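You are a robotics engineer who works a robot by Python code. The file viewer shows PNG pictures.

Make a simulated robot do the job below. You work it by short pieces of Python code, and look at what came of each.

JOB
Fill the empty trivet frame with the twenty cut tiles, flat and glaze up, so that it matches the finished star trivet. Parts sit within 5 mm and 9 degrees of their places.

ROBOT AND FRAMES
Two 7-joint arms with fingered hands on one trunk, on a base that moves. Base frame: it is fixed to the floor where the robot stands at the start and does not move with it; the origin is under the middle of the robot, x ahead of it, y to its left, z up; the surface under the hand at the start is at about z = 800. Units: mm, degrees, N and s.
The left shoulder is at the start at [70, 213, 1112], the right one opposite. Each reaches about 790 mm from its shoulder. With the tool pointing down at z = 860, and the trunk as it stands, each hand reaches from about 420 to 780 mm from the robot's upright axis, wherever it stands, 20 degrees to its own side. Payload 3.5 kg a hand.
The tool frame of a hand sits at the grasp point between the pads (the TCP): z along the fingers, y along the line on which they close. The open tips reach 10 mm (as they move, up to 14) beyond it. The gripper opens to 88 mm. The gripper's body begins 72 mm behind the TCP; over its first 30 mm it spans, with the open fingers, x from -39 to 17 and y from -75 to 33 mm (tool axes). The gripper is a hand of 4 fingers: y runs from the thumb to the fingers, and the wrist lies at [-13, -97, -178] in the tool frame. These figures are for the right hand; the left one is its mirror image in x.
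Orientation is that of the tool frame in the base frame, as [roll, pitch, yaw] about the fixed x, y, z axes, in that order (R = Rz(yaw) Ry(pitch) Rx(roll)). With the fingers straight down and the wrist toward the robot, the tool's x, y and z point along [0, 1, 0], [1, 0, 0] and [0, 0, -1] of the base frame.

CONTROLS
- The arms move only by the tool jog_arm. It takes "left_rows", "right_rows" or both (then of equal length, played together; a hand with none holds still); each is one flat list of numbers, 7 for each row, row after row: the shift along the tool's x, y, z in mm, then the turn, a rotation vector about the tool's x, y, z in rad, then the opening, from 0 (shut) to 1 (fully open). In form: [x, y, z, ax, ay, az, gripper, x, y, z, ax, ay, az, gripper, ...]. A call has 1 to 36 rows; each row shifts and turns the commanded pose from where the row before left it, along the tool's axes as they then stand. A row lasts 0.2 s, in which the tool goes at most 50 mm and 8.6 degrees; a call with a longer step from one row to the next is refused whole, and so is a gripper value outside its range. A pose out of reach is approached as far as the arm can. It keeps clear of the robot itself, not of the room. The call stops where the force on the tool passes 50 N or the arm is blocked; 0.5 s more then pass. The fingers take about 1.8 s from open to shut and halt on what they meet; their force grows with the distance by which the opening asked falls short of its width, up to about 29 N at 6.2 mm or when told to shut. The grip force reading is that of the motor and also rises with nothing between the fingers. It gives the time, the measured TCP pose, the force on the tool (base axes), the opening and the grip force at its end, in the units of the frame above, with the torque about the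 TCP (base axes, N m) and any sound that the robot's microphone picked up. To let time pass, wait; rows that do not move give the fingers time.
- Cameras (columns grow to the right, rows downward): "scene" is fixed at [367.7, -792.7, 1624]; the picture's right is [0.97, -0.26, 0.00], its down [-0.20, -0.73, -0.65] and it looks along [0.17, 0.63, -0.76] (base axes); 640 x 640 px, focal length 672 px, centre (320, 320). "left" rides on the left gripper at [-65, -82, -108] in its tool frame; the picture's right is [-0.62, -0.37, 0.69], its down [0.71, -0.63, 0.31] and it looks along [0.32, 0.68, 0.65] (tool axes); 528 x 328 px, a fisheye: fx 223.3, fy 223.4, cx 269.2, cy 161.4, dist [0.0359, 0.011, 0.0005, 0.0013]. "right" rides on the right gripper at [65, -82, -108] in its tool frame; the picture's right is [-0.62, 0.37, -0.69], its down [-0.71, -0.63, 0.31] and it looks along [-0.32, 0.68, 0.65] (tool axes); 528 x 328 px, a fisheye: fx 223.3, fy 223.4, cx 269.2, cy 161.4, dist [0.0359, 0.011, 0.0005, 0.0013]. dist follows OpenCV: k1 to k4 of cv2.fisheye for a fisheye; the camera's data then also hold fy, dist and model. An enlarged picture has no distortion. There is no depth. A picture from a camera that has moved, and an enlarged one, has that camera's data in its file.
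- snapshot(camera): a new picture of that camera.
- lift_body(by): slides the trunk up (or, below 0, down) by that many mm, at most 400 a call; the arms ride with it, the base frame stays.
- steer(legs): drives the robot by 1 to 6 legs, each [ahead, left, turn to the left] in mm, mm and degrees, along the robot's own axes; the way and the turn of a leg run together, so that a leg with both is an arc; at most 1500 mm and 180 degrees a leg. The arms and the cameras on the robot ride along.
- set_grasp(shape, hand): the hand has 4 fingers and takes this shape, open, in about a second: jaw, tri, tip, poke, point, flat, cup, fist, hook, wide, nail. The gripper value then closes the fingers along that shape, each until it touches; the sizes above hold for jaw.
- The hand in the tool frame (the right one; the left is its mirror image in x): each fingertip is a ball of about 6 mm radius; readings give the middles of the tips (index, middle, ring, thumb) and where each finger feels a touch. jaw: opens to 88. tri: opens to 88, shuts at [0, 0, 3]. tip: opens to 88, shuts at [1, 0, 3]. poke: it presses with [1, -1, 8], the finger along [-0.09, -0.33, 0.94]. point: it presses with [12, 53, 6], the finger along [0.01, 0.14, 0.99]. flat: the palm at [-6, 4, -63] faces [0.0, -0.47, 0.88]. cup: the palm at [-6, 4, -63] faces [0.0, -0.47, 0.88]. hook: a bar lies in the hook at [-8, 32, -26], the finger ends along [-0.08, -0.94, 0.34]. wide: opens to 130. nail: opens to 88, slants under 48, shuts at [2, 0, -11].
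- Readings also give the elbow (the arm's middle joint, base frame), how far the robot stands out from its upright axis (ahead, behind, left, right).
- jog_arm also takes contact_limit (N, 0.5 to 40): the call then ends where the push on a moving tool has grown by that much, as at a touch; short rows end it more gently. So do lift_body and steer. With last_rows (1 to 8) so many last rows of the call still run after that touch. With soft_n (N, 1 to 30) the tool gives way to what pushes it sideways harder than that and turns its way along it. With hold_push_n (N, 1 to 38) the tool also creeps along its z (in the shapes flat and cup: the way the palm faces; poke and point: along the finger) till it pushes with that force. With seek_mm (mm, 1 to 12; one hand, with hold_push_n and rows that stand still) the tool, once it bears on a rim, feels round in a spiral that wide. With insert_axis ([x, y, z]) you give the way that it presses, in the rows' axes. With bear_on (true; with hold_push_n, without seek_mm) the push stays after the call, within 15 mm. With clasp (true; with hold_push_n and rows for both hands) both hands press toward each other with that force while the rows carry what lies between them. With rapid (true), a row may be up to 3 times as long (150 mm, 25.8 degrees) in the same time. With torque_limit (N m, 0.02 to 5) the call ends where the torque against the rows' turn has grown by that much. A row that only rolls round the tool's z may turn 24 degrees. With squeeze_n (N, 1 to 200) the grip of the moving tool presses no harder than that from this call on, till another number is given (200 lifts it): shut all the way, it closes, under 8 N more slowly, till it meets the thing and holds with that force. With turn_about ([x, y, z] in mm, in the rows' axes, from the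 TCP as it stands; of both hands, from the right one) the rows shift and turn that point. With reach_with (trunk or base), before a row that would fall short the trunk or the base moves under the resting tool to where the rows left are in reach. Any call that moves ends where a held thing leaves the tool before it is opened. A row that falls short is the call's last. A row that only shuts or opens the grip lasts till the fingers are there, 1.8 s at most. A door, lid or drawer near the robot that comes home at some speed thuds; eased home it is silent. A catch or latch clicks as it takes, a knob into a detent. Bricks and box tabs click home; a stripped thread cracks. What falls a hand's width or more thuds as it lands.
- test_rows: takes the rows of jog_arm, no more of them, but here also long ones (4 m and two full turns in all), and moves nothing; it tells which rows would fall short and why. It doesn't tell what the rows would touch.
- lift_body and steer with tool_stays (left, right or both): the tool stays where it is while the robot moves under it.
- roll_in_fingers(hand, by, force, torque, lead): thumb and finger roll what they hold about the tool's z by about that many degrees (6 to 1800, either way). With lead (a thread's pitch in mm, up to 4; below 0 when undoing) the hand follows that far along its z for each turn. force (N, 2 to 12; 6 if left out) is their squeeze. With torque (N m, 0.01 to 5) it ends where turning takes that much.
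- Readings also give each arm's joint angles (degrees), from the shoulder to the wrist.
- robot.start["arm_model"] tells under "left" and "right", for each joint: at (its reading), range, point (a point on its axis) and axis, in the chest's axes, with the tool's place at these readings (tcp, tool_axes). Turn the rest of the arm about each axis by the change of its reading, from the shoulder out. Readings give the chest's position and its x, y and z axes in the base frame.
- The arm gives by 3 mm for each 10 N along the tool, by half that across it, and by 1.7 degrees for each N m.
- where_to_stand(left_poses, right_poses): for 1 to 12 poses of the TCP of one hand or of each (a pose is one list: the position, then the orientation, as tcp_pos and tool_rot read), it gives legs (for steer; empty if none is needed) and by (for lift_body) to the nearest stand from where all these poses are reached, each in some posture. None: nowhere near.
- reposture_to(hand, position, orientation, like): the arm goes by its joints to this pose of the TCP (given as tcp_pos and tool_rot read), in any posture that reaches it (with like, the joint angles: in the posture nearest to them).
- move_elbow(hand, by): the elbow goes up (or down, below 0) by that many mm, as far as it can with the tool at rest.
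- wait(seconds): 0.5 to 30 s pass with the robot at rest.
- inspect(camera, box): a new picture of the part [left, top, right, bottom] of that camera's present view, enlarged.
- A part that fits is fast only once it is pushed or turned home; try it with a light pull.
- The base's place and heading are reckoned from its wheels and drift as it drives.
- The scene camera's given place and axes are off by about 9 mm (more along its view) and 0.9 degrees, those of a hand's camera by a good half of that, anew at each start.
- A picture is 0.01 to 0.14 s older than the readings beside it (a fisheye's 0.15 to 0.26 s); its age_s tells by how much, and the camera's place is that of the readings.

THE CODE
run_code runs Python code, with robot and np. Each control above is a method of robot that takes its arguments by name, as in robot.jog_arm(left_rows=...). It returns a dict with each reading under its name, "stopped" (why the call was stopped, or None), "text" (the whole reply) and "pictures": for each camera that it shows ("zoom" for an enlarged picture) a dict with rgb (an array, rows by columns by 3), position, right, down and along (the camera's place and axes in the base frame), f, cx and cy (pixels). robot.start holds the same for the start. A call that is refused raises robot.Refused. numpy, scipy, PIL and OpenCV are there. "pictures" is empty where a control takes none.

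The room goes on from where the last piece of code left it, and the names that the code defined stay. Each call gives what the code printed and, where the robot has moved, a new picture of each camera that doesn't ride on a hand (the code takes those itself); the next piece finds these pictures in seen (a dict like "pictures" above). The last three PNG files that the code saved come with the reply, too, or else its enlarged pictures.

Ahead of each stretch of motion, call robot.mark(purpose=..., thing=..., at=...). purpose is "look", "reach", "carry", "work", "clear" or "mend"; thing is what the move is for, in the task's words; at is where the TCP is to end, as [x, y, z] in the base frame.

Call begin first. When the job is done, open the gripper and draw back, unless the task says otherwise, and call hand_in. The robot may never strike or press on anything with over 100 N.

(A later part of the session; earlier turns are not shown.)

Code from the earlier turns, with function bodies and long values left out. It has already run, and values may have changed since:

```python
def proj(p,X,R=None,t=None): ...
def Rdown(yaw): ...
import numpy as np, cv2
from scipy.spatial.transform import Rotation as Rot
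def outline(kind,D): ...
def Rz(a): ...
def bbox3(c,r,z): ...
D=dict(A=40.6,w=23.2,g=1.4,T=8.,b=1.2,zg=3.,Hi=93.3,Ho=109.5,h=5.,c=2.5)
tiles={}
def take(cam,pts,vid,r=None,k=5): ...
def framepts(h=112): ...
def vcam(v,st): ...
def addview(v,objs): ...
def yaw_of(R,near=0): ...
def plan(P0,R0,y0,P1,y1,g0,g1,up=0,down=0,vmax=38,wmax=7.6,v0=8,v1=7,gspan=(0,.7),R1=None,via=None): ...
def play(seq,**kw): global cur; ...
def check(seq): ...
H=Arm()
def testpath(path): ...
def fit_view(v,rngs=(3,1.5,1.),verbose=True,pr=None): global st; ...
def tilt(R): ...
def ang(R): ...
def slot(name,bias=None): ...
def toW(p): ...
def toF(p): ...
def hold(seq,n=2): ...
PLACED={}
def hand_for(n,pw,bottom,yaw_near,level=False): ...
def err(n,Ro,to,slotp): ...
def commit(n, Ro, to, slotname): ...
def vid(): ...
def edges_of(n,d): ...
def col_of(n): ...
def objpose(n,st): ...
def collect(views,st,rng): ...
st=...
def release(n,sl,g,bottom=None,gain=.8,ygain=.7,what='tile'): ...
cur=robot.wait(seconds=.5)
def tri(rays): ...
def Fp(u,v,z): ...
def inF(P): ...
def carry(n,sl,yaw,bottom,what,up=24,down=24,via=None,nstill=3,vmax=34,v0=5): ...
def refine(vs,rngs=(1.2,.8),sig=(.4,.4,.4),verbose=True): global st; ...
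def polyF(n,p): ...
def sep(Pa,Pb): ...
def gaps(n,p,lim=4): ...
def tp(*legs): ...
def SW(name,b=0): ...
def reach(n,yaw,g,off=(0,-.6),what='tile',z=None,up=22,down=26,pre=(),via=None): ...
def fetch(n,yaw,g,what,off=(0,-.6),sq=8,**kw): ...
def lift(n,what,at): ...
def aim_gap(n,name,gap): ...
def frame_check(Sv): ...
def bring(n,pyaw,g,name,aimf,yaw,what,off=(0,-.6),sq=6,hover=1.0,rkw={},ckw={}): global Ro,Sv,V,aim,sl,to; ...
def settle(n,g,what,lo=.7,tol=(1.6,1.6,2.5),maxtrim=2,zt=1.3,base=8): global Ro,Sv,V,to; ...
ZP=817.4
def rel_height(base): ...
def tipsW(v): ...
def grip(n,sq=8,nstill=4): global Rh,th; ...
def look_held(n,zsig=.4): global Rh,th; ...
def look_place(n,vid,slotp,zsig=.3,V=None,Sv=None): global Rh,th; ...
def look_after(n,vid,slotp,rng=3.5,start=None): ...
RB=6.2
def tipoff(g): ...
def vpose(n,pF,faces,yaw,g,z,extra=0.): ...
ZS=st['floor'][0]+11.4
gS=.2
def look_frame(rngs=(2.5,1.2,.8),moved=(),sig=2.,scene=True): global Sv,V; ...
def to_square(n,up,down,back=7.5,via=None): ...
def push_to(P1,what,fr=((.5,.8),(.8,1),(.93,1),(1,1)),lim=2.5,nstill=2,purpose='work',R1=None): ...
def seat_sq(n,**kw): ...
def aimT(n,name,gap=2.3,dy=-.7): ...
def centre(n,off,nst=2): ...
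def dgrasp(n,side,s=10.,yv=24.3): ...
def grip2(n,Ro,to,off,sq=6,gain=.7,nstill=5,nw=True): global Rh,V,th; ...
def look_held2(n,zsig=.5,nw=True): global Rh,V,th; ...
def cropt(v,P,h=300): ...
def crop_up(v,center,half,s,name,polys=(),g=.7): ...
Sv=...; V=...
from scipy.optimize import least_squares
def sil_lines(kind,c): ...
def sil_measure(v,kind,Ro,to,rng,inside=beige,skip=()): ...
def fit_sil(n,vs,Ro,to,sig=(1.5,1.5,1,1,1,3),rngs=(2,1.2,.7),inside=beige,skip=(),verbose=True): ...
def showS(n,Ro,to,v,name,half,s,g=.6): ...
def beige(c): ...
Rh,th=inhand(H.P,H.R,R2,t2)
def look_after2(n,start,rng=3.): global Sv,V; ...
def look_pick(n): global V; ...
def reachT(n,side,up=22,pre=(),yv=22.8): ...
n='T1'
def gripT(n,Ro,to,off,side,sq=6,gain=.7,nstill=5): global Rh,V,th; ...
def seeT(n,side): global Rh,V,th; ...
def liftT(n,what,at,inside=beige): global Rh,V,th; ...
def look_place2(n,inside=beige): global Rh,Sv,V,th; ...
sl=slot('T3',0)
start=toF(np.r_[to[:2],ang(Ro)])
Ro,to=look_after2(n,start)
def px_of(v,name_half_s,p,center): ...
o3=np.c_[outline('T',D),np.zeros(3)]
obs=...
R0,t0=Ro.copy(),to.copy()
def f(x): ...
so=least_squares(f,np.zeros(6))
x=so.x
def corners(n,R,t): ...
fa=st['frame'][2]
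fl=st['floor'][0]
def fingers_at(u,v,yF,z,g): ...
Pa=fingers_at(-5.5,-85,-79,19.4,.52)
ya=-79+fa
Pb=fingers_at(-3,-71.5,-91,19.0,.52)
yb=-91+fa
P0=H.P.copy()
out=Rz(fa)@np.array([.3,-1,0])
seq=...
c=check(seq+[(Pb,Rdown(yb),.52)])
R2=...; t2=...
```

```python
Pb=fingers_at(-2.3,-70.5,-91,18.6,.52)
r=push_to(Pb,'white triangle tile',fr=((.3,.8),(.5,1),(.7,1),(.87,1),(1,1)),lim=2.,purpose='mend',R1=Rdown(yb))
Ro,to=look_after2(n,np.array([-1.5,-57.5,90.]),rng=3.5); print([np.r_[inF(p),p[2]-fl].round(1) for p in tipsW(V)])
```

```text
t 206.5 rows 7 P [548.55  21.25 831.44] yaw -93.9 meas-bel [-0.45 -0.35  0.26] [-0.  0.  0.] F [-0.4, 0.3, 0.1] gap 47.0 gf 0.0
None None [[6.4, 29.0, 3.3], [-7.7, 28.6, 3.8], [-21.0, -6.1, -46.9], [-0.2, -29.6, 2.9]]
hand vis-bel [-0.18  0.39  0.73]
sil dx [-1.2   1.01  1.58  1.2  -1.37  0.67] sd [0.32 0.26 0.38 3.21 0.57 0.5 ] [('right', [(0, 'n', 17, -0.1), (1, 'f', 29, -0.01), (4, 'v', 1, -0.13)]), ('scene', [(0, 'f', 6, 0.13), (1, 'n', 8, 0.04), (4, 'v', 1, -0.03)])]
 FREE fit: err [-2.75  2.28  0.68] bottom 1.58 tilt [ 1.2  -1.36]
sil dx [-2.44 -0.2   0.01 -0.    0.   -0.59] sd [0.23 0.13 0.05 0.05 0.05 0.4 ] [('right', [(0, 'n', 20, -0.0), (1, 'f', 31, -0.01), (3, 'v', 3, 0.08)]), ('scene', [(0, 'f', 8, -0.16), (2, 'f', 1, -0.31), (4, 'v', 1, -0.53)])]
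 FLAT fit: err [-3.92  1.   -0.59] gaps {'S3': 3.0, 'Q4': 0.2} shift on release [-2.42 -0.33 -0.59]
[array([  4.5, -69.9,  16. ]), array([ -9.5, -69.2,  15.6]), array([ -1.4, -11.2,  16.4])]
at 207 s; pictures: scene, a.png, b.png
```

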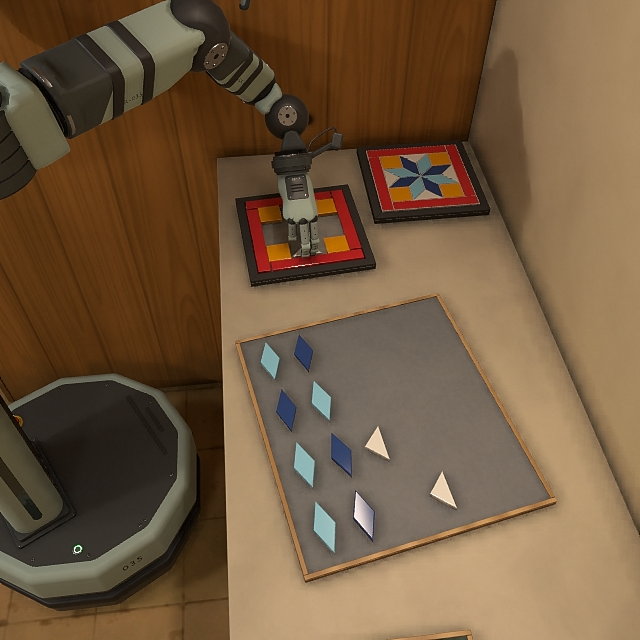

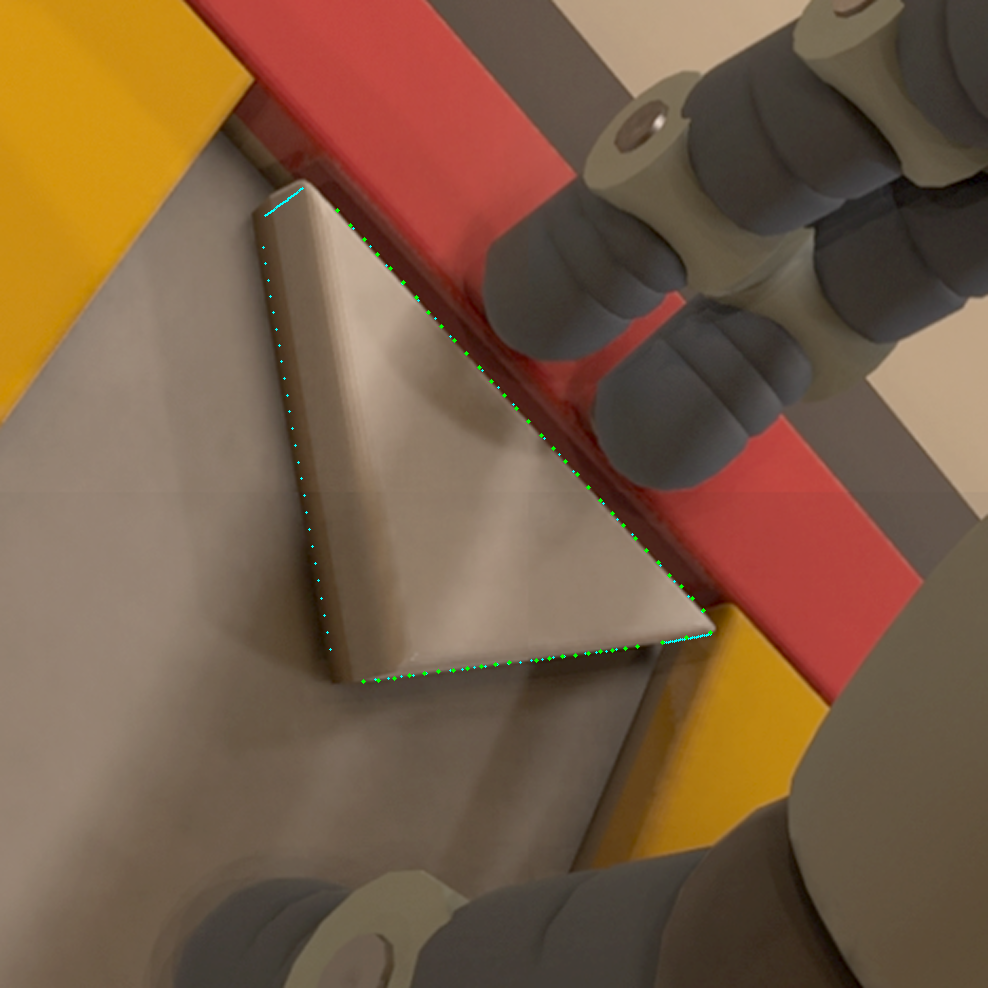

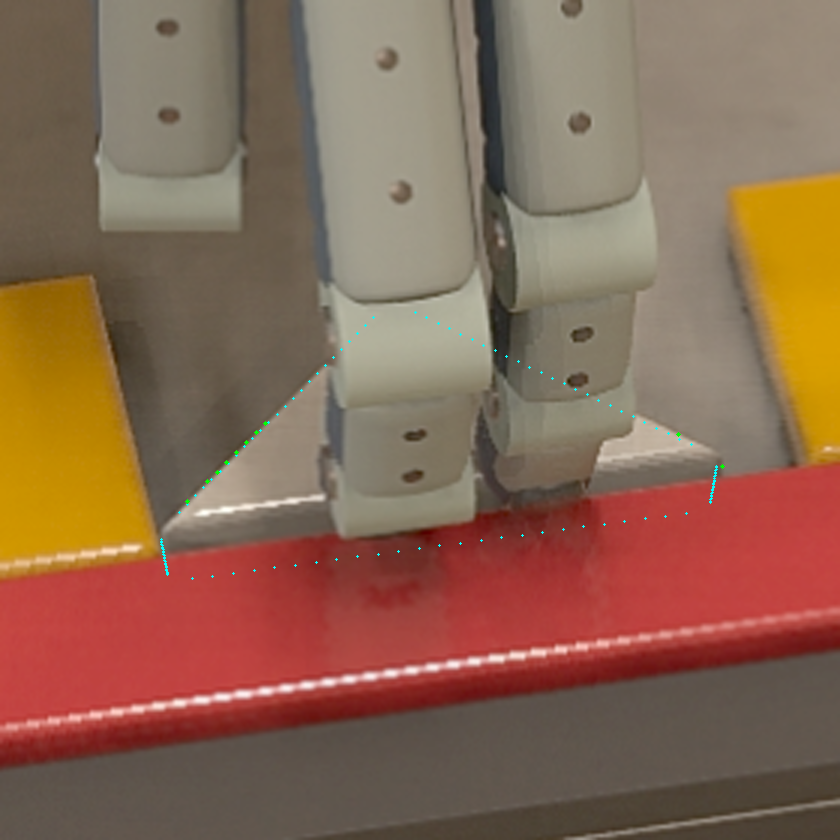

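```python
commit('T1',Ro,to,'T3'); st['Q1']=toW(np.array([50.3,50.5,0.]))
n='T4'; Ro,to,e,off=reachT(n,1,pre=[(H.P+[0,0,4],H.R,H.g)],up=16)
showS(n,Ro,to,V,'a.png',330,1.5)
```

```text
t 211.8 rows 24 P [ 612.08 -471.47  819.4 ] yaw -60.2 meas-bel [ 1.52 -0.13 -1.5 ] [-0.14  0.04 -0.13] F [0.0, 0.4, 4.0] gap 53.3 gf 0.1
touch [[11.0, 34.5, 9.5], [-9.2, 30.5, 10.3], None, [3.0, -36.8, 10.2]]
vis-bel [ 1.68 -0.61 -1.33] points 14
sil dx [ 0.39 -0.22  0.27 -0.04  0.01 -0.06] sd [0.1  0.44 0.41 0.29 0.29 0.38] [('right', [(0, 'f', 20, -0.06), (1, 'f', 27, -0.05), (2, 'n', 9, -0.08), (3, 'v', 1, -0.34), (4, 'v', 2, 0.08)])]
moved [ 0.39 -0.22] -0.06 tile in tool [ 4.95 -5.81  0.98] z 818.0660267030482
wanted [ 5.88 -4.81]
at 212 s; pictures: scene, a.png
```

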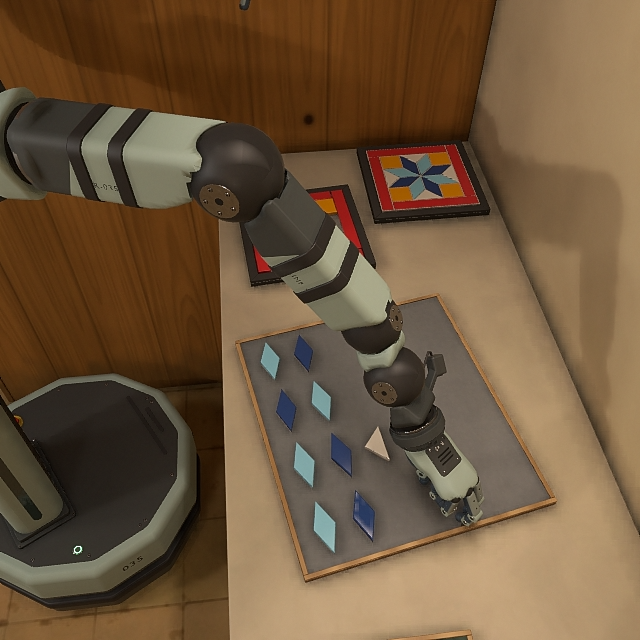

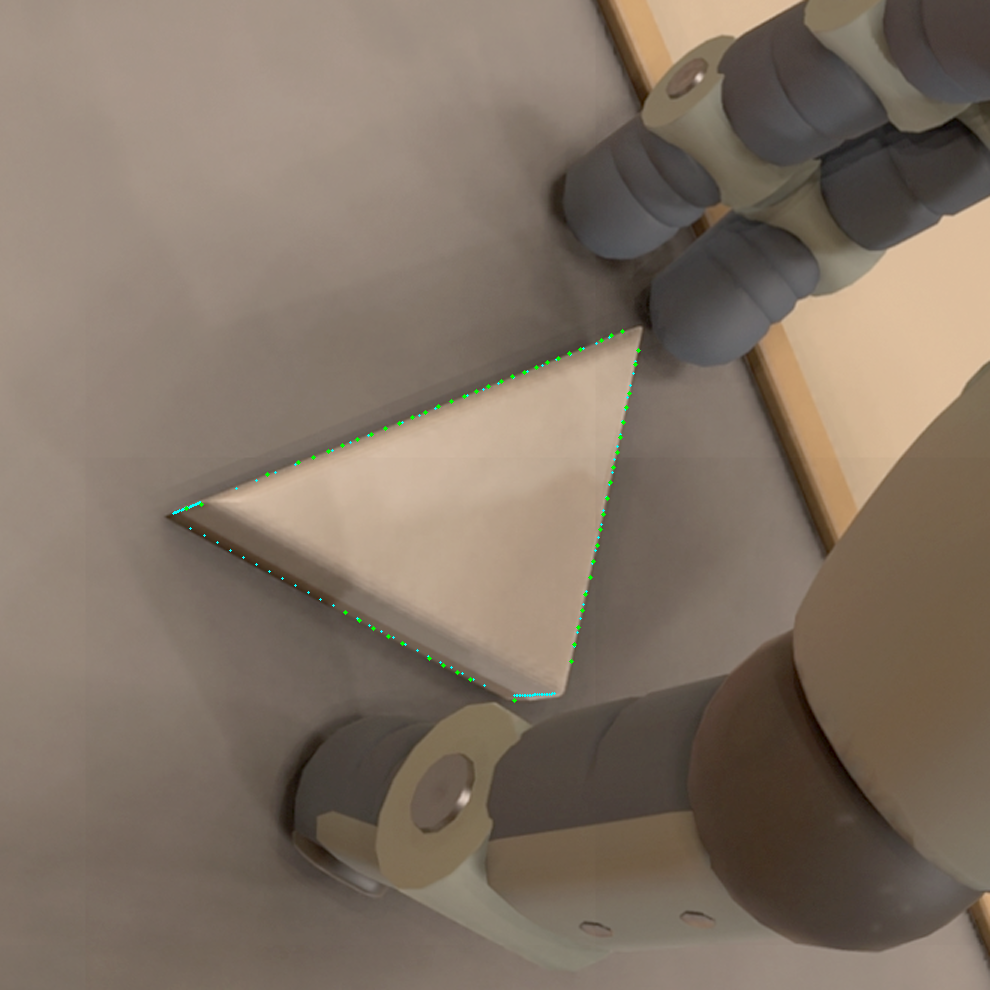

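```python
ZP0=ZP; ZP=H.P[2]+.3
Ro,to=gripT(n,Ro,to,off,1,gain=0.,nstill=6); ZP=ZP0
```

```text
t 213.7 rows 7 P [ 613.76 -472.08  818.37] yaw -60.2 meas-bel [ 0.24 -0.92 -0.37] [-0.05  0.09 -0.13] F [0.3, -0.4, 4.0] gap 24.5 gf 0.1
tips [[8.2, 15.5, 2.8], [-8.3, 15.7, 4.3], [-21.0, -6.1, -46.9], [0.1, -24.9, 3.4]] touch [[2.5, 12.9, 3.2], [-7.9, 12.7, 7.9], None, [1.8, -25.5, 7.6]] Fmean [0.12, -0.34, 3.66]
t 214.6 rows 2 P [ 613.76 -472.08  818.37] yaw -60.2 meas-bel [0.44 0.78 0.53] [ 0.21  0.24 -0.13] F [-0.1, 1.0, 3.2] gap 18.6 gf 5.7
tips [[7.1, 18.7, 2.3], [-8.1, 4.8, 4.0], [-21.0, -6.1, -46.9], [-0.1, -20.6, 2.9]] touch [[6.0, 16.3, 5.7], [-2.3, 5.9, 1.9], None, [1.1, -18.9, 6.0]]
vis-bel [ 0.54 -0.18  0.28] points 14
sil dx [ 0.01  0.26  0.15 -0.1   0.07  0.03] sd [0.1  0.43 0.42 0.46 0.48 0.39] [('right', [(0, 'f', 18, -0.05), (1, 'f', 28, -0.03), (2, 'n', 8, -0.07), (3, 'v', 2, 0.25), (4, 'v', 2, -0.11)])]
IN HAND [ 9.48 -6.3   1.62] turn 231.45 corners [[-4.6, -17.5], [-0.3, 20.2], [33.1, -21.8]]
at 215 s; pictures: scene, a.png
```

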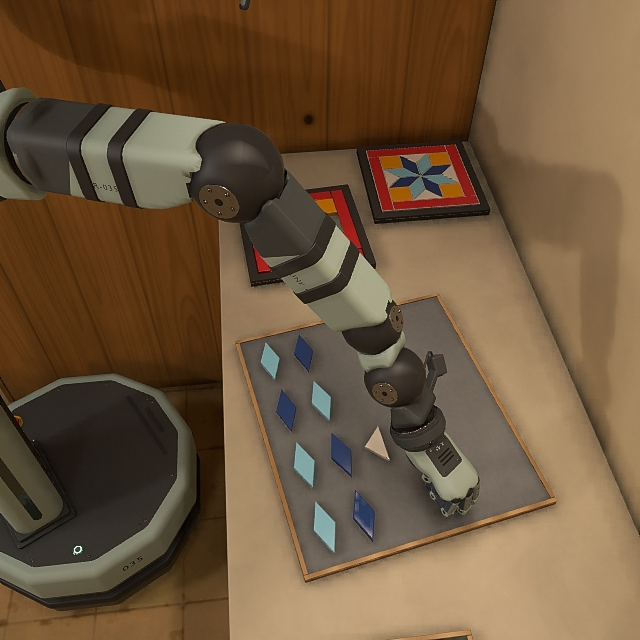

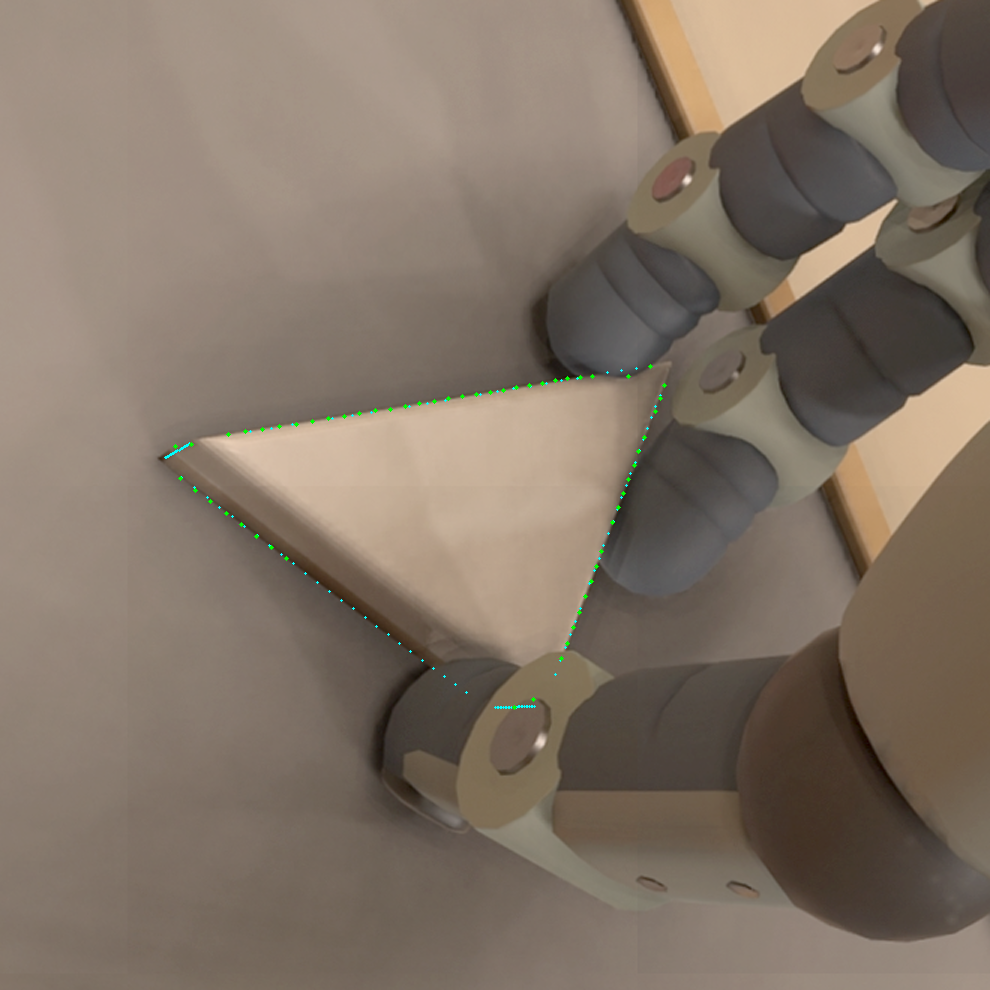

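```python
def room(points,skip=()):
    return min(-cv2.pointPolygonTest(polyF(m,toF(st[m])).astype(np.float32),(float(q[0]),float(q[1])),True) for m in PLACED if m not in skip for q in points)
def setdown(n,name,yaw,g=.44,need=5.):
    p0=slot(name,0); d=p0[:2]/np.linalg.norm(p0[:2]); lat=np.array([-d[1],d[0]]); best=None
    for rad in np.arange(45,-10,-1.):
        for l in(0,2,-2,4,-4):
            p=np.r_[d*rad+lat*l,p0[2]]; P1,R1,y1=hand_for(n,toW(p),1.,yaw)
            pts=[inF(P1+R1@o) for gg in(0,.2,g) for o in tipoff(gg).values()]
            if room(pts)-RB>=need and min(gaps(n,p,99).values())>6: return p,y1
sl=slot('T0',0)
if liftT(n,'white triangle tile',Fp(20,0,824)):
    aim,y1=setdown(n,'T0',-52); print(aim,y1)
    r=carry(n,aim,y1,3.0,'white triangle tile',up=16,down=40,vmax=32)
    if r and not r['stopped']: Ro,to=look_place2(n)
```

```text
t 216.9 rows 7 P [ 613.76 -472.08  829.37] yaw -60.2 meas-bel [-0.36  1.78 -0.37] [ 0.16  0.32 -0.13] F [-0.6, 0.0, -0.3] gap 15.6 gf 3.4
[[8.0, 18.0, 4.3], [-8.2, 2.7, 1.9], [-20.6, -4.4, -53.1], [0.2, -20.1, 3.1]] [[5.3, 15.6, 3.1], [-2.9, 2.4, 1.6], None, [0.2, -15.0, 3.9]]
vis-bel [-0.9   1.65 -0.33]
sil dx [ 1.56 -2.24  0.18 -0.72  0.2  -2.12] sd [0.13 0.38 0.38 1.09 1.38 0.47] [('right', [(0, 'f', 9, -0.36), (1, 'f', 23, -0.01), (2, 'n', 12, 0.0), (4, 'v', 2, -0.07)])]
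IN HAND [ 9.72 -3.58  1.42] turn 229.33 tilt [-0.95  0.39] clear 10.8
[ 11.   4. 180.] -52.236394206049034
t 222.5 rows 25 P [558.11  56.88 825.26] yaw -52.2 meas-bel [-3.91 -0.48  1.64] [ 0.12 -0.16  0.14] F [-0.9, 0.9, -0.7] gap 15.1 gf 4.2
touch [[5.6, 15.9, 4.1], [-3.4, 4.6, 1.8], None, [0.7, -14.8, 2.8]] q [103.8, -9.3, 23.6, 83.0, 59.3, -10.6, 71.3] elbow [399.5, 30.3, 1244.5]
  updated {'Q1': array([ 0.41, -0.04, -0.13]), 'T1': array([0.26, 0.02, 0.23])}
sil dx [ 0.62 -0.51  0.06 -0.06  0.13 -1.67] sd [0.12 0.33 0.29 0.89 0.94 0.37] [('right', [(0, 'f', 7, -0.15), (1, 'f', 24, -0.02), (2, 'n', 2, -0.14), (4, 'v', 2, -0.12)]), ('scene', [(0, 'n', 4, -0.0), (1, 'f', 9, 0.02), (4, 'v', 2, -0.24)])]
vis-bel [-3.42 -0.61  2.87] TCP over floor 15.3
 err [-2.78 -1.22 -1.37] bottom 5.99 tilt [-0.88 -0.11] in hand [ 9.9  -2.8   1.36] turn 227.66 gaps {}
at 223 s; pictures: scene, c.png, a.png, b.png
```

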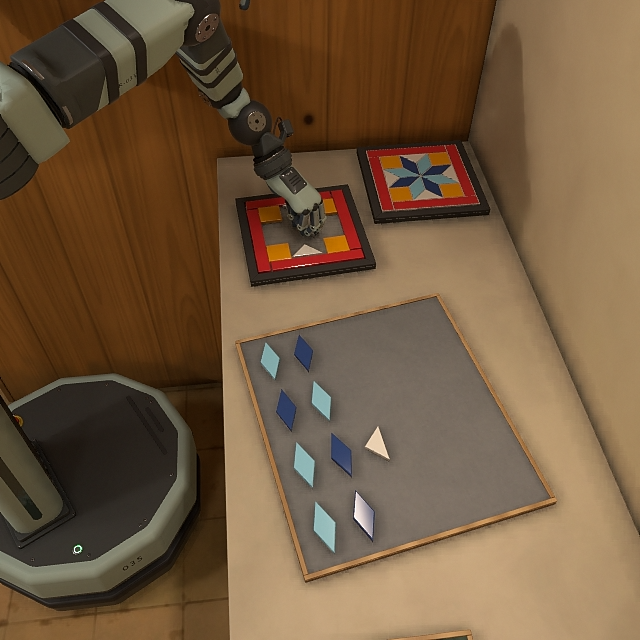

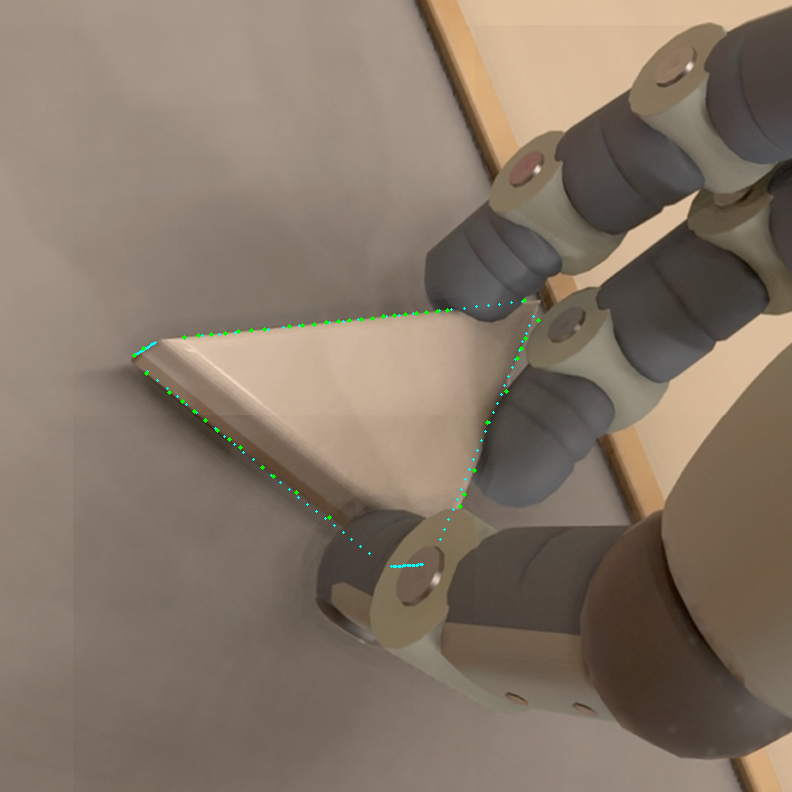

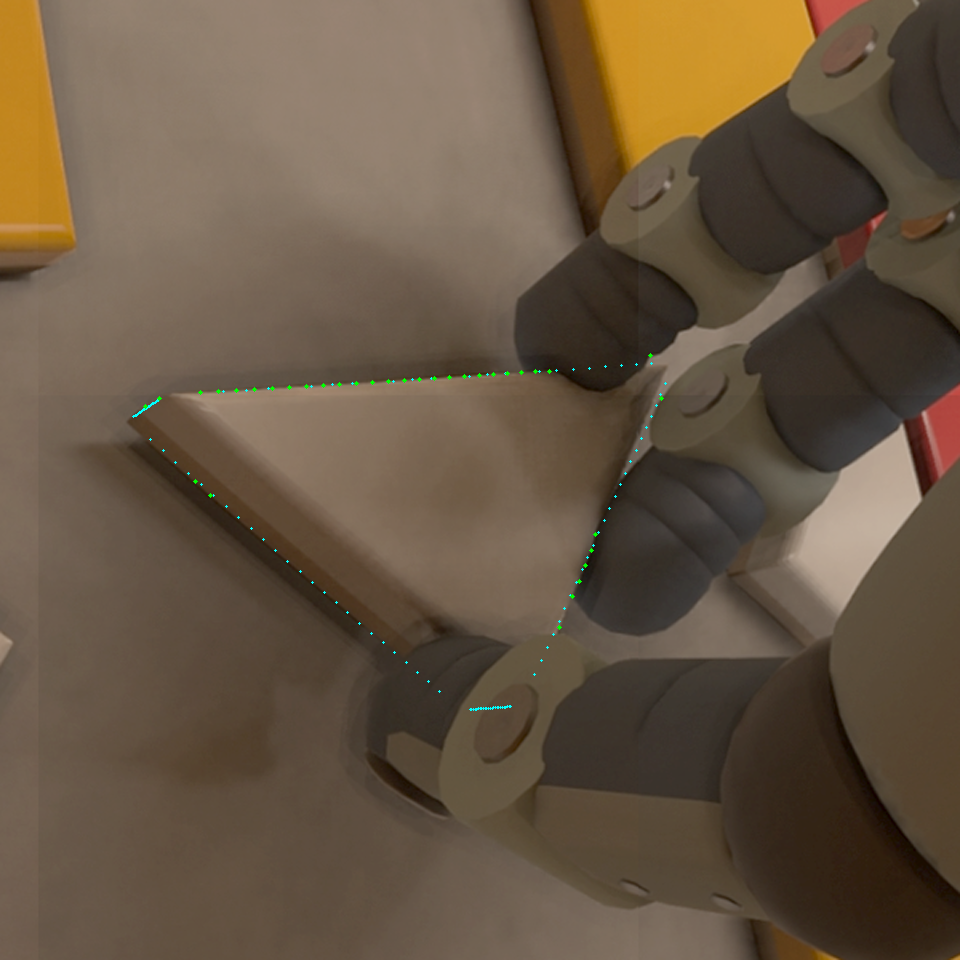

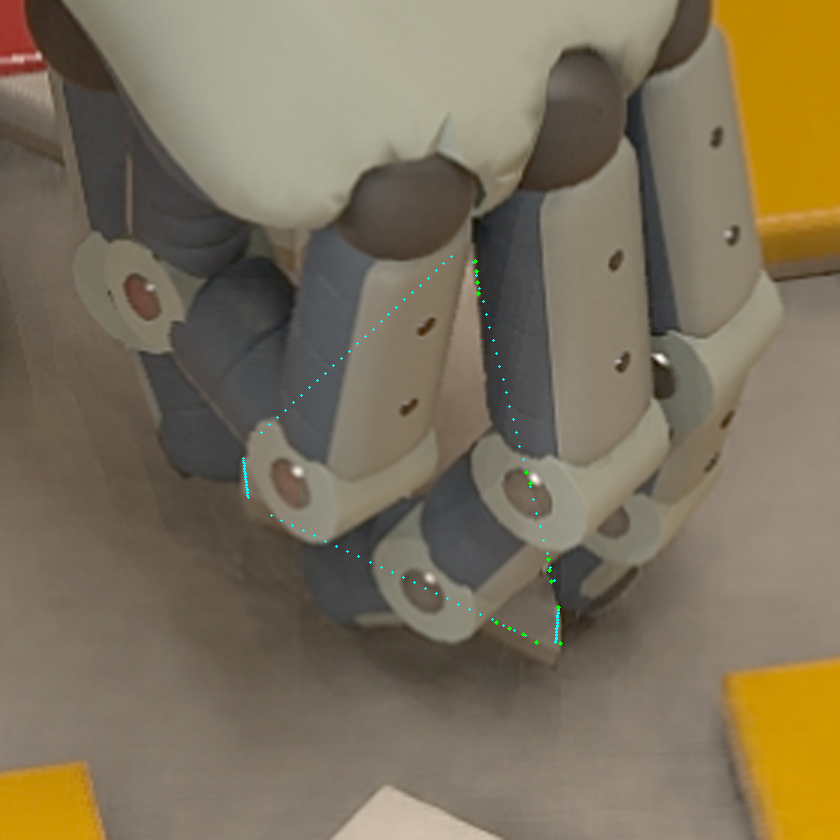

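```python
def lay_down(n,what,g=.44):
    dz=H.P[2]-(fl+11.0); P0=H.P.copy(); start=toF(np.r_[(H.P+H.R@th)[:2],ang(H.R@Rh)])
    r=play([(P0-[0,0,dz*.65],H.R,0.),(P0-[0,0,dz],H.R,0.),(P0-[0,0,dz],H.R,0.)])
    if r['stopped']: return None
    release(n,sl,g,None,what=what); print(cur['right_fingertips'])
    return look_after2(n,start,rng=3.5)
Ro,to=lay_down(n,'white triangle tile')
```

```text
t 223.4 rows 3 P [554.69  56.27 823.84] yaw -51.9 meas-bel [-0.39 -0.97 -2.34] [-0.14 -0.09 -0.17] F [-1.1, 0.6, 1.8] gap 15.0 gf 3.4
t 225.2 rows 2 P [554.69  56.27 823.84] yaw -51.9 meas-bel [-0.39 -1.27 -2.74] [-0.12  0.06 -0.16] F [-0.7, 0.1, 0.3] gap 40.6 gf 0.1
touch None []
[[7.6, 26.3, 2.7], [-8.1, 24.4, 2.7], [-20.5, -6.4, -47.1], [0.0, -25.2, 2.0]]
hand vis-bel [-0.13 -1.05 -1.59]
sil dx [ 2.08 -1.27 -0.02  0.44 -1.22 -3.87] sd [0.12 0.23 0.21 0.95 1.58 0.31] [('right', [(0, 'f', 20, -0.0), (1, 'f', 28, -0.0), (3, 'v', 1, -0.45), (4, 'v', 1, -0.38)]), ('scene', [(0, 'n', 10, 0.02), (1, 'f', 28, -0.01), (2, 'f', 1, -0.08)])]
 FREE fit: err [-48.47   1.62  -5.24] bottom -0.02 tilt [ 0.4  -1.23]
sil dx [ 2.15 -1.14 -0.    0.   -0.   -4.02] sd [0.06 0.21 0.05 0.05 0.05 0.27] [('right', [(0, 'f', 19, 0.02), (1, 'f', 29, -0.0), (3, 'v', 1, -0.32), (4, 'v', 2, -0.34)]), ('scene', [(0, 'n', 6, -0.13), (1, 'f', 28, -0.0), (2, 'f', 1, -0.16)])]
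 FLAT fit: err [-48.4    1.76  -5.38] gaps {} shift on release [ 2.21 -1.03 -4.02]
at 225 s; pictures: scene, a.png, b.png
```

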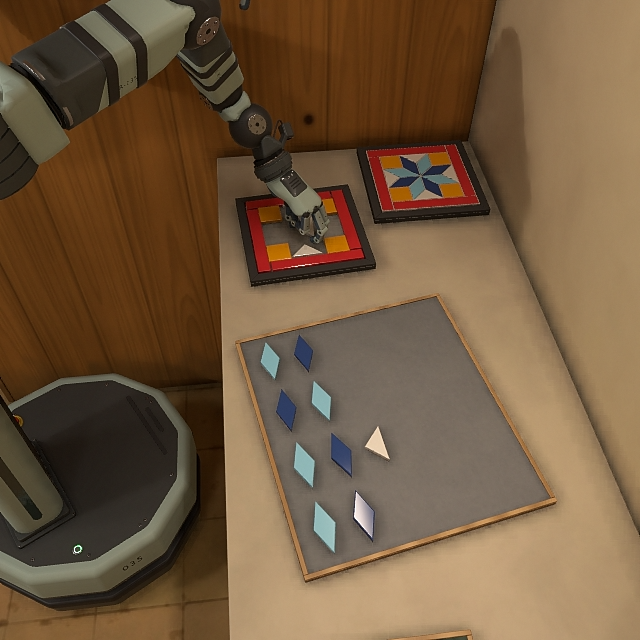

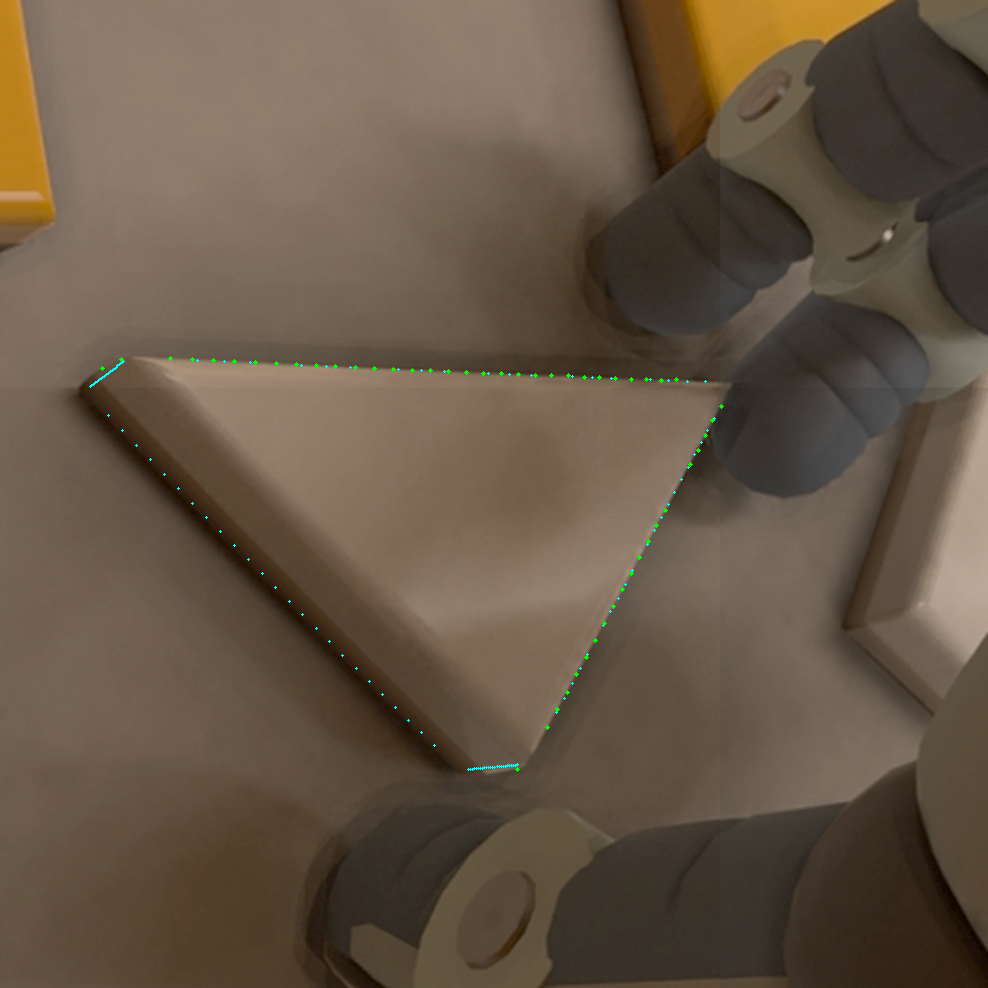

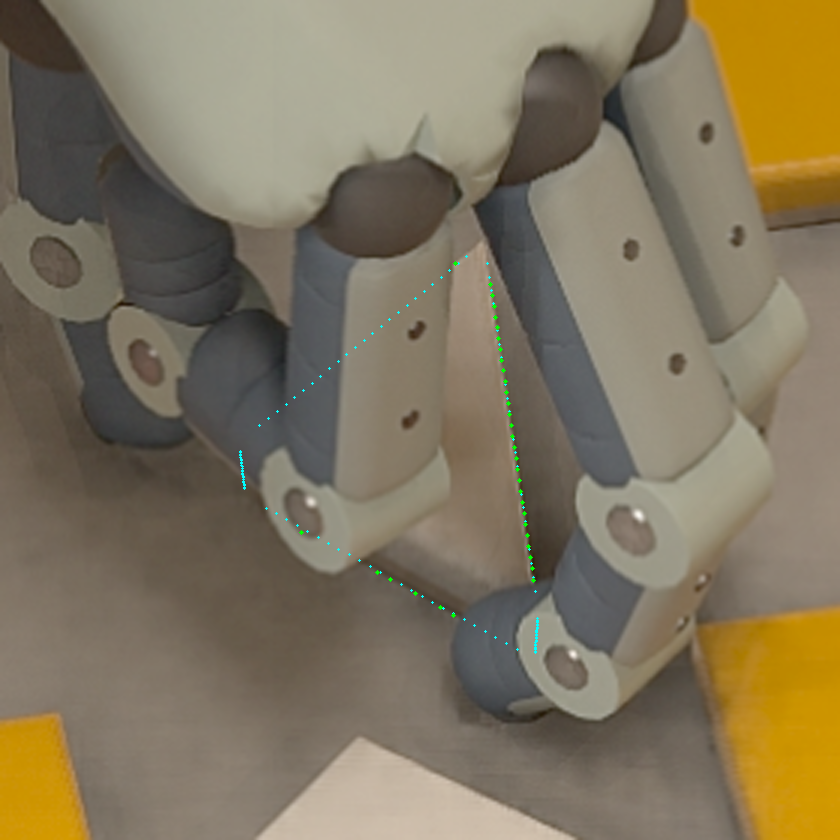

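```python
commit('T4',Ro,to,'T0')
def tri_faces(a,yaw,k):
    """finger k takes the side that lies toward the tool's +y"""
    ty=yaw-fa; f=max((a+45,a-45),key=lambda q:np.cos(np.radians(q-ty))); return [(k,f),('t',2*a-f)]
def tri_goal(n,lat=0.):
    p=aim_gap(n,PLACED[n],0.); d=p[:2]/np.linalg.norm(p[:2]); p[:2]+=lat*np.array([-d[1],d[0]]); return p
for y in(-88,-92,-98,-104):
    pc=toF(st[n]); Pa,ta=vpose(n,pc,tri_faces(pc[2],y,'i'),y,gS,ZS,extra=3.5); pg=tri_goal(n); Pb,tb=vpose(n,pg,tri_faces(180,y,'i'),y,gS,ZS,extra=-.7)
    print(y,inF(Pa),inF(Pb),ta,tb,'room %.1f %.1f'%(room(ta.values(),[n])-RB,room(tb.values(),[n])-RB),testpath([(Pa,y),(Pb,y),(Pb+[5,0,0],y)])[:150])
```

```text
-88 [-10.85  -3.07] [46.87 -5.09] {'i': array([ -2.6, -17.7]), 'm': array([-16.5, -18.9]), 't': array([-12.2,  12.2])} {'i': array([ 55.2, -19.7]), 'm': array([ 41.2, -20.9]), 't': array([45.6, 10.1])} room 12.8 3.9 every row is in reach
-92 [-10.37  -1.85] [47.16 -3.8 ] {'i': array([ -3.1, -17. ]), 'm': array([-17.1, -17.3]), 't': array([-10.6,  13.5])} {'i': array([ 54.4, -19. ]), 'm': array([ 40.4, -19.2]), 't': array([46.9, 11.5])} room 13.5 5.6 every row is in reach
-98 [-9.76  0.05] [47.48 -1.82] {'i': array([ -4.1, -15.8]), 'm': array([-18.1, -14.6]), 't': array([-8.4, 15.3])} {'i': array([ 53.1, -17.7]), 'm': array([ 39.1, -16.4]), 't': array([48.8, 13.4])} room 14.8 7.2 every row is in reach
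-104 [-9.26  1.99] [47.67  0.18] {'i': array([ -5.3, -14.4]), 'm': array([-19.1, -11.7]), 't': array([-6.3, 17. ])} {'i': array([ 51.6, -16.2]), 'm': array([ 37.9, -13.5]), 't': array([50.6, 15.2])} room 16.6 8.7 every row is in reach
at 225 s; pictures: scene
```

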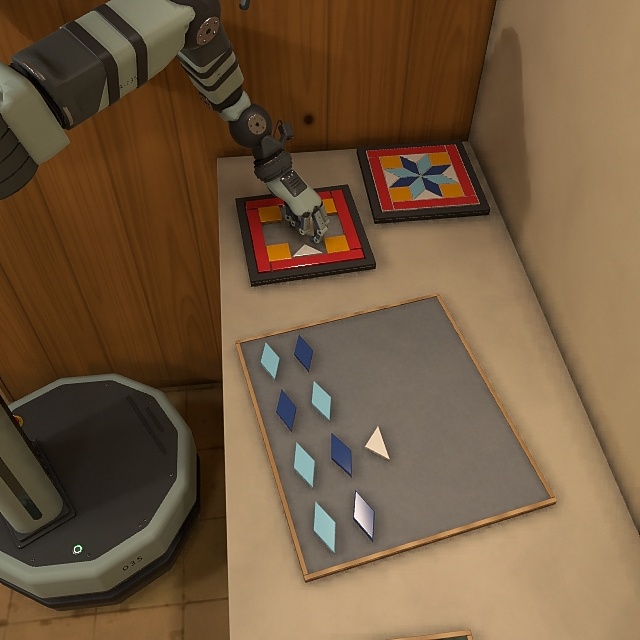

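```python
def look_frameT(n=None,start=None,rng=3.):
    global V,Sv
    V=take('right',np.vstack([framepts(),bbox3(H.P,40,H.P[2])]),'R'+vid()); addview(V,['frame','model']+[m for m in PLACED if m!=n])
    if n:
        pw=st[n] if start is None else toW(start); Ro,to=Rz(pw[2]),np.r_[pw[:2],fl+8]; V['held']=[(n,Ro,to)]
    Pt,Rt=fit_view(V,rngs=(2.5,1.2,.8),verbose=False); print('hand vis-bel',Pt-H.P,'at',inF(Pt),'z over floor %.1f'%(Pt[2]-fl))
    H.P,H.R=Pt,Rt; H.y=yaw_of(Rt,H.y)
    if n:
        Sv=take('scene',np.vstack([framepts(),framepts(90)+[0,0,14]]),'S'+vid()); Sv['objs']=['frame']+[m for m in PLACED if m!=n]; Sv['held']=V['held']
        Ro,to=fit_sil(n,[V,Sv],Ro,to,sig=(2,2,.05,.05,.05,4),rngs=(rng,2,1.2,.7)); st[n]=np.r_[to[:2],ang(Ro)]
        print(n,'err',err(n,Ro,to,slot(PLACED[n],0)),gaps(n,toF(st[n]),6)); showS(n,Ro,to,V,'a.png',330,1.5); showS(n,Ro,to,Sv,'b.png',140,3)
def slide_home(n,y,k,hop=True,extra=3.5,over=.7,lat=0.,seq=None):
    pc=toF(st[n]); pg=tri_goal(n,lat); pc[2]=pg[2]+(pc[2]-pg[2]+180)%360-180
    Pa,_=vpose(n,pc,tri_faces(pc[2],y,k),y,gS,ZS,extra=extra); Pb,_=vpose(n,pg,tri_faces(pg[2],y,k),y,gS,ZS,extra=-over); R=Rdown(y)
    robot.mark(purpose='reach',thing='white triangle tile',at=[float(a) for a in Pa])
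    if hop:
        P0=H.P.copy(); seq=[(np.r_[P0[:2],fl+15],H.R,H.g+.04),(np.r_[P0[:2],fl+22],H.R,H.g+.04)]
        seq+=plan(seq[-1][0],H.R,H.y,np.r_[Pa[:2],fl+22],y,H.g+.04,gS,up=2,down=2,v0=6,v1=6,gspan=(0,.6))+[(Pa+[0,0,dz],R,gS) for dz in(5,1.2,0,0)]
    else: seq=seq(Pa,y)
    c=check(seq)
    if 'every row' not in c: print(c); return False
    r=play(seq); print(r.get('right_touch')); look_frameT()
    if r['stopped'] or np.abs(H.P-Pa).max()>4.5: return False
    d=Rz(fa)@np.r_[pg[:2]/np.linalg.norm(pg[:2]),0]; L=(Pb-H.P)@d; side=(Pb-H.P)-L*d
    ss=list(np.arange(5,L-5,5.))+[L-3.2,L-1.3,L]; ss=[s for s in ss if s>1]; P0=H.P.copy()
    rows=[(P0+d*s+side*min(1,s/min(15,L*.7)),R,gS) for s in ss]
    robot.mark(purpose='work',thing='white triangle tile',at=[float(a) for a in Pb])
    r=play(hold(rows,2),contact_limit=2.5); print(r['stopped'],r.get('right_touch'))
    look_frameT(n,pg); frame_check(Sv); return True
print(slide_home('T4',-100,'i'))
```

```text
t 228.8 rows 13 P [542.89  63.4  824.24] yaw -100.0 meas-bel [ 1.41 -0.4  -0.44] [-0.2   0.03  0.2 ] F [0.5, 0.2, 0.1] gap 16.6 gf 0.1
None
hand vis-bel [ 1.53  1.05 -0.22] at [-8.11  1.81] z over floor 11.2
t 232.3 rows 15 P [599.86  58.67 824.24] yaw -100.0 meas-bel [-0.56 -0.87 -1.34] [ 0.2  -0.04 -0.3 ] F [-2.0, -0.3, -0.3] gap 18.0 gf 0.0
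None [[9.9, 11.4, 2.6], None, None, None]
hand vis-bel [-0.69 -0.94 -0.67] at [46.92 -2.13] z over floor 10.7
sil dx [-0.13 -1.7   0.01 -0.   -0.   -0.03] sd [0.11 0.17 0.05 0.05 0.05 0.39] [('right', [(0, 'f', 20, -0.06), (2, 'f', 15, 0.0), (3, 'v', 1, 0.11)]), ('scene', [(0, 'n', 4, 0.3), (1, 'f', 19, -0.01), (4, 'v', 1, -0.02)])]
T4 err [ 2.32 -1.71 -0.03] {'S1': 0.0, 'Q1': 5.9, 'Q3': 2.6}
frame shift [-0.04 -0.02  0.03] [0.07 0.11 0.06]
True
at 232 s; pictures: scene, a.png, b.png
```

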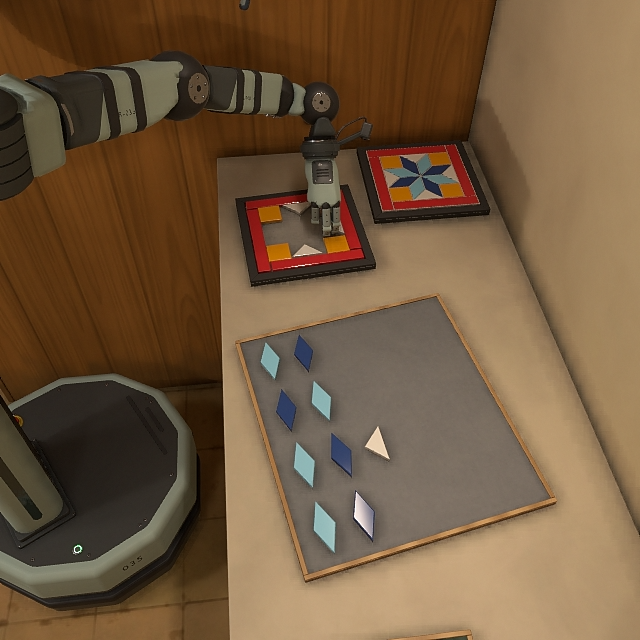

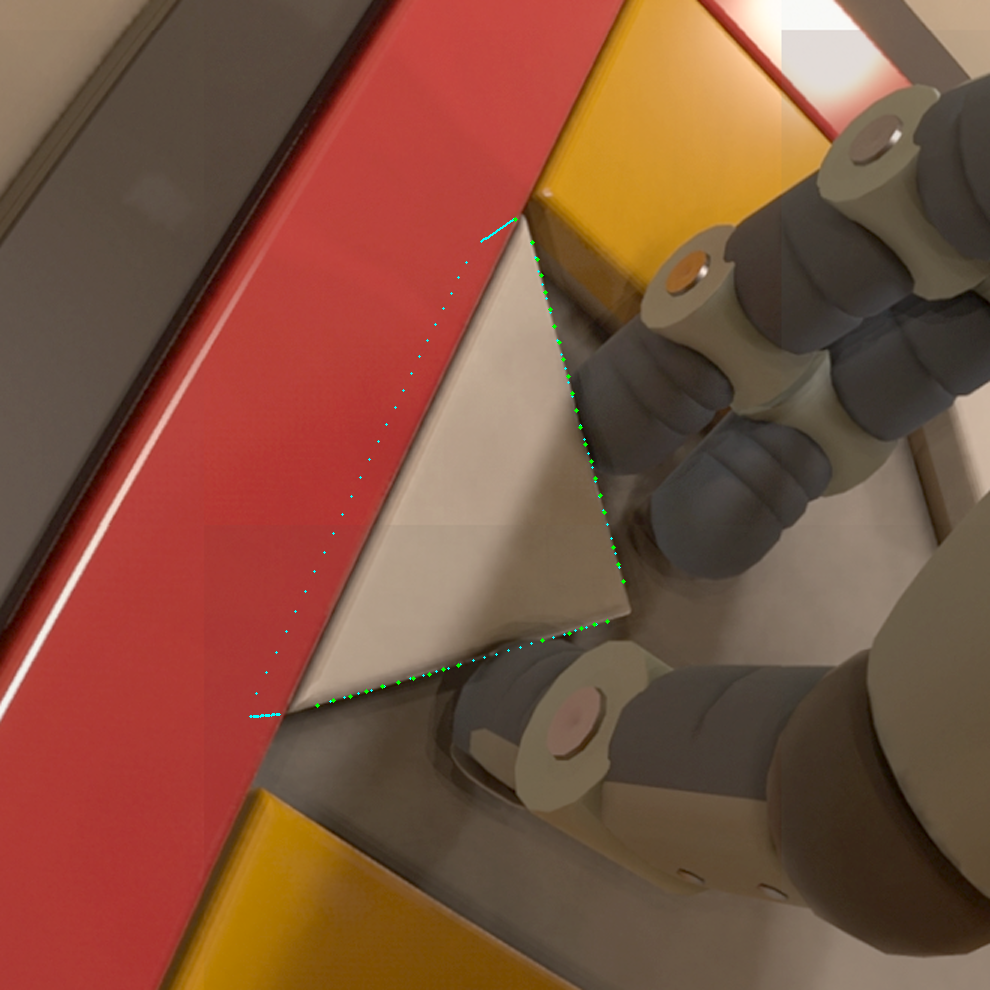

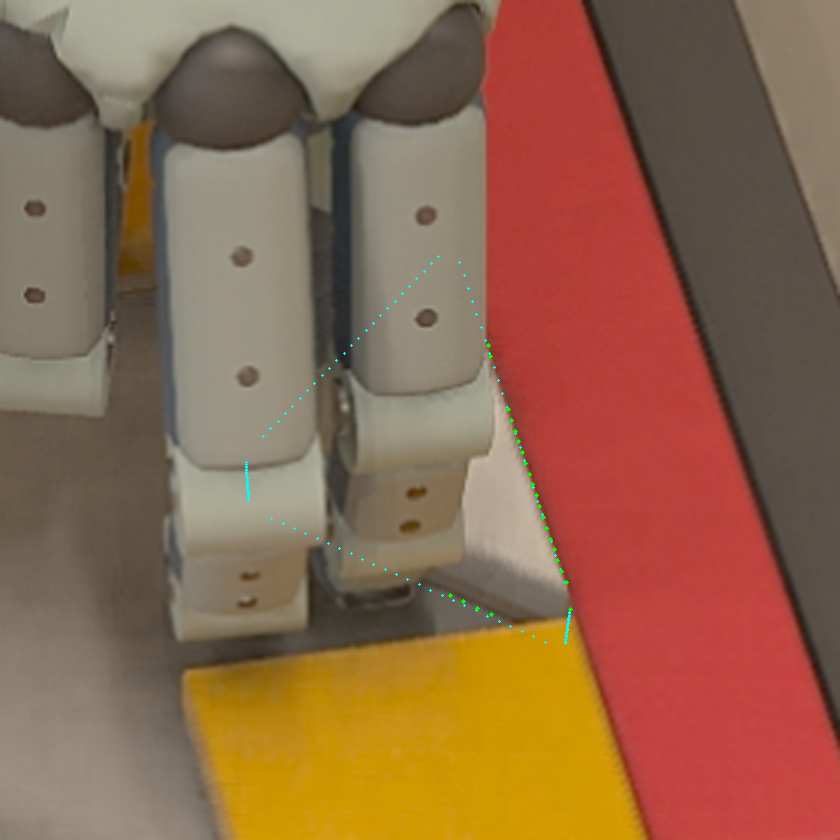

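```python
def shift_T(n,du,dv):
    P1=H.P+Rz(fa)@np.array([du,dv,0.]); P1[2]=ZS
    r=push_to(P1,'white triangle tile',fr=((.6,1),(1,1)),lim=3.); pg=toF(st[n]); pg[:2]+=np.array([du,dv])*.6; look_frameT(n,pg)
shift_T('T4',-.2,2.1)
```

```text
t 233.7 rows 4 P [599.08  59.83 824.24] yaw -100.3 meas-bel [ 0.62  0.57 -0.14] [0.09 0.04 0.04] F [-1.9, -0.2, -0.9] gap 17.6 gf 0.0
None [[10.5, 10.9, 3.1], None, None, None] [[7.6, 14.6, 2.7], [-7.0, 15.6, 4.1], [-20.5, -6.4, -47.1], [0.2, -15.6, 2.6]]
hand vis-bel [ 0.17 -0.56  0.4 ] at [46.92 -0.58] z over floor 11.8
sil dx [-0.07  0.65  0.01 -0.   -0.    0.43] sd [0.14 0.2  0.05 0.05 0.05 0.56] [('right', [(0, 'f', 19, -0.09), (2, 'f', 12, -0.07)]), ('scene', [(0, 'n', 6, 0.18), (1, 'f', 8, -0.16)])]
T4 err [2.09 0.2  0.39] {'S1': 0.1, 'Q1': 4.0, 'Q3': 4.6}
at 234 s; pictures: scene, a.png, b.png
```

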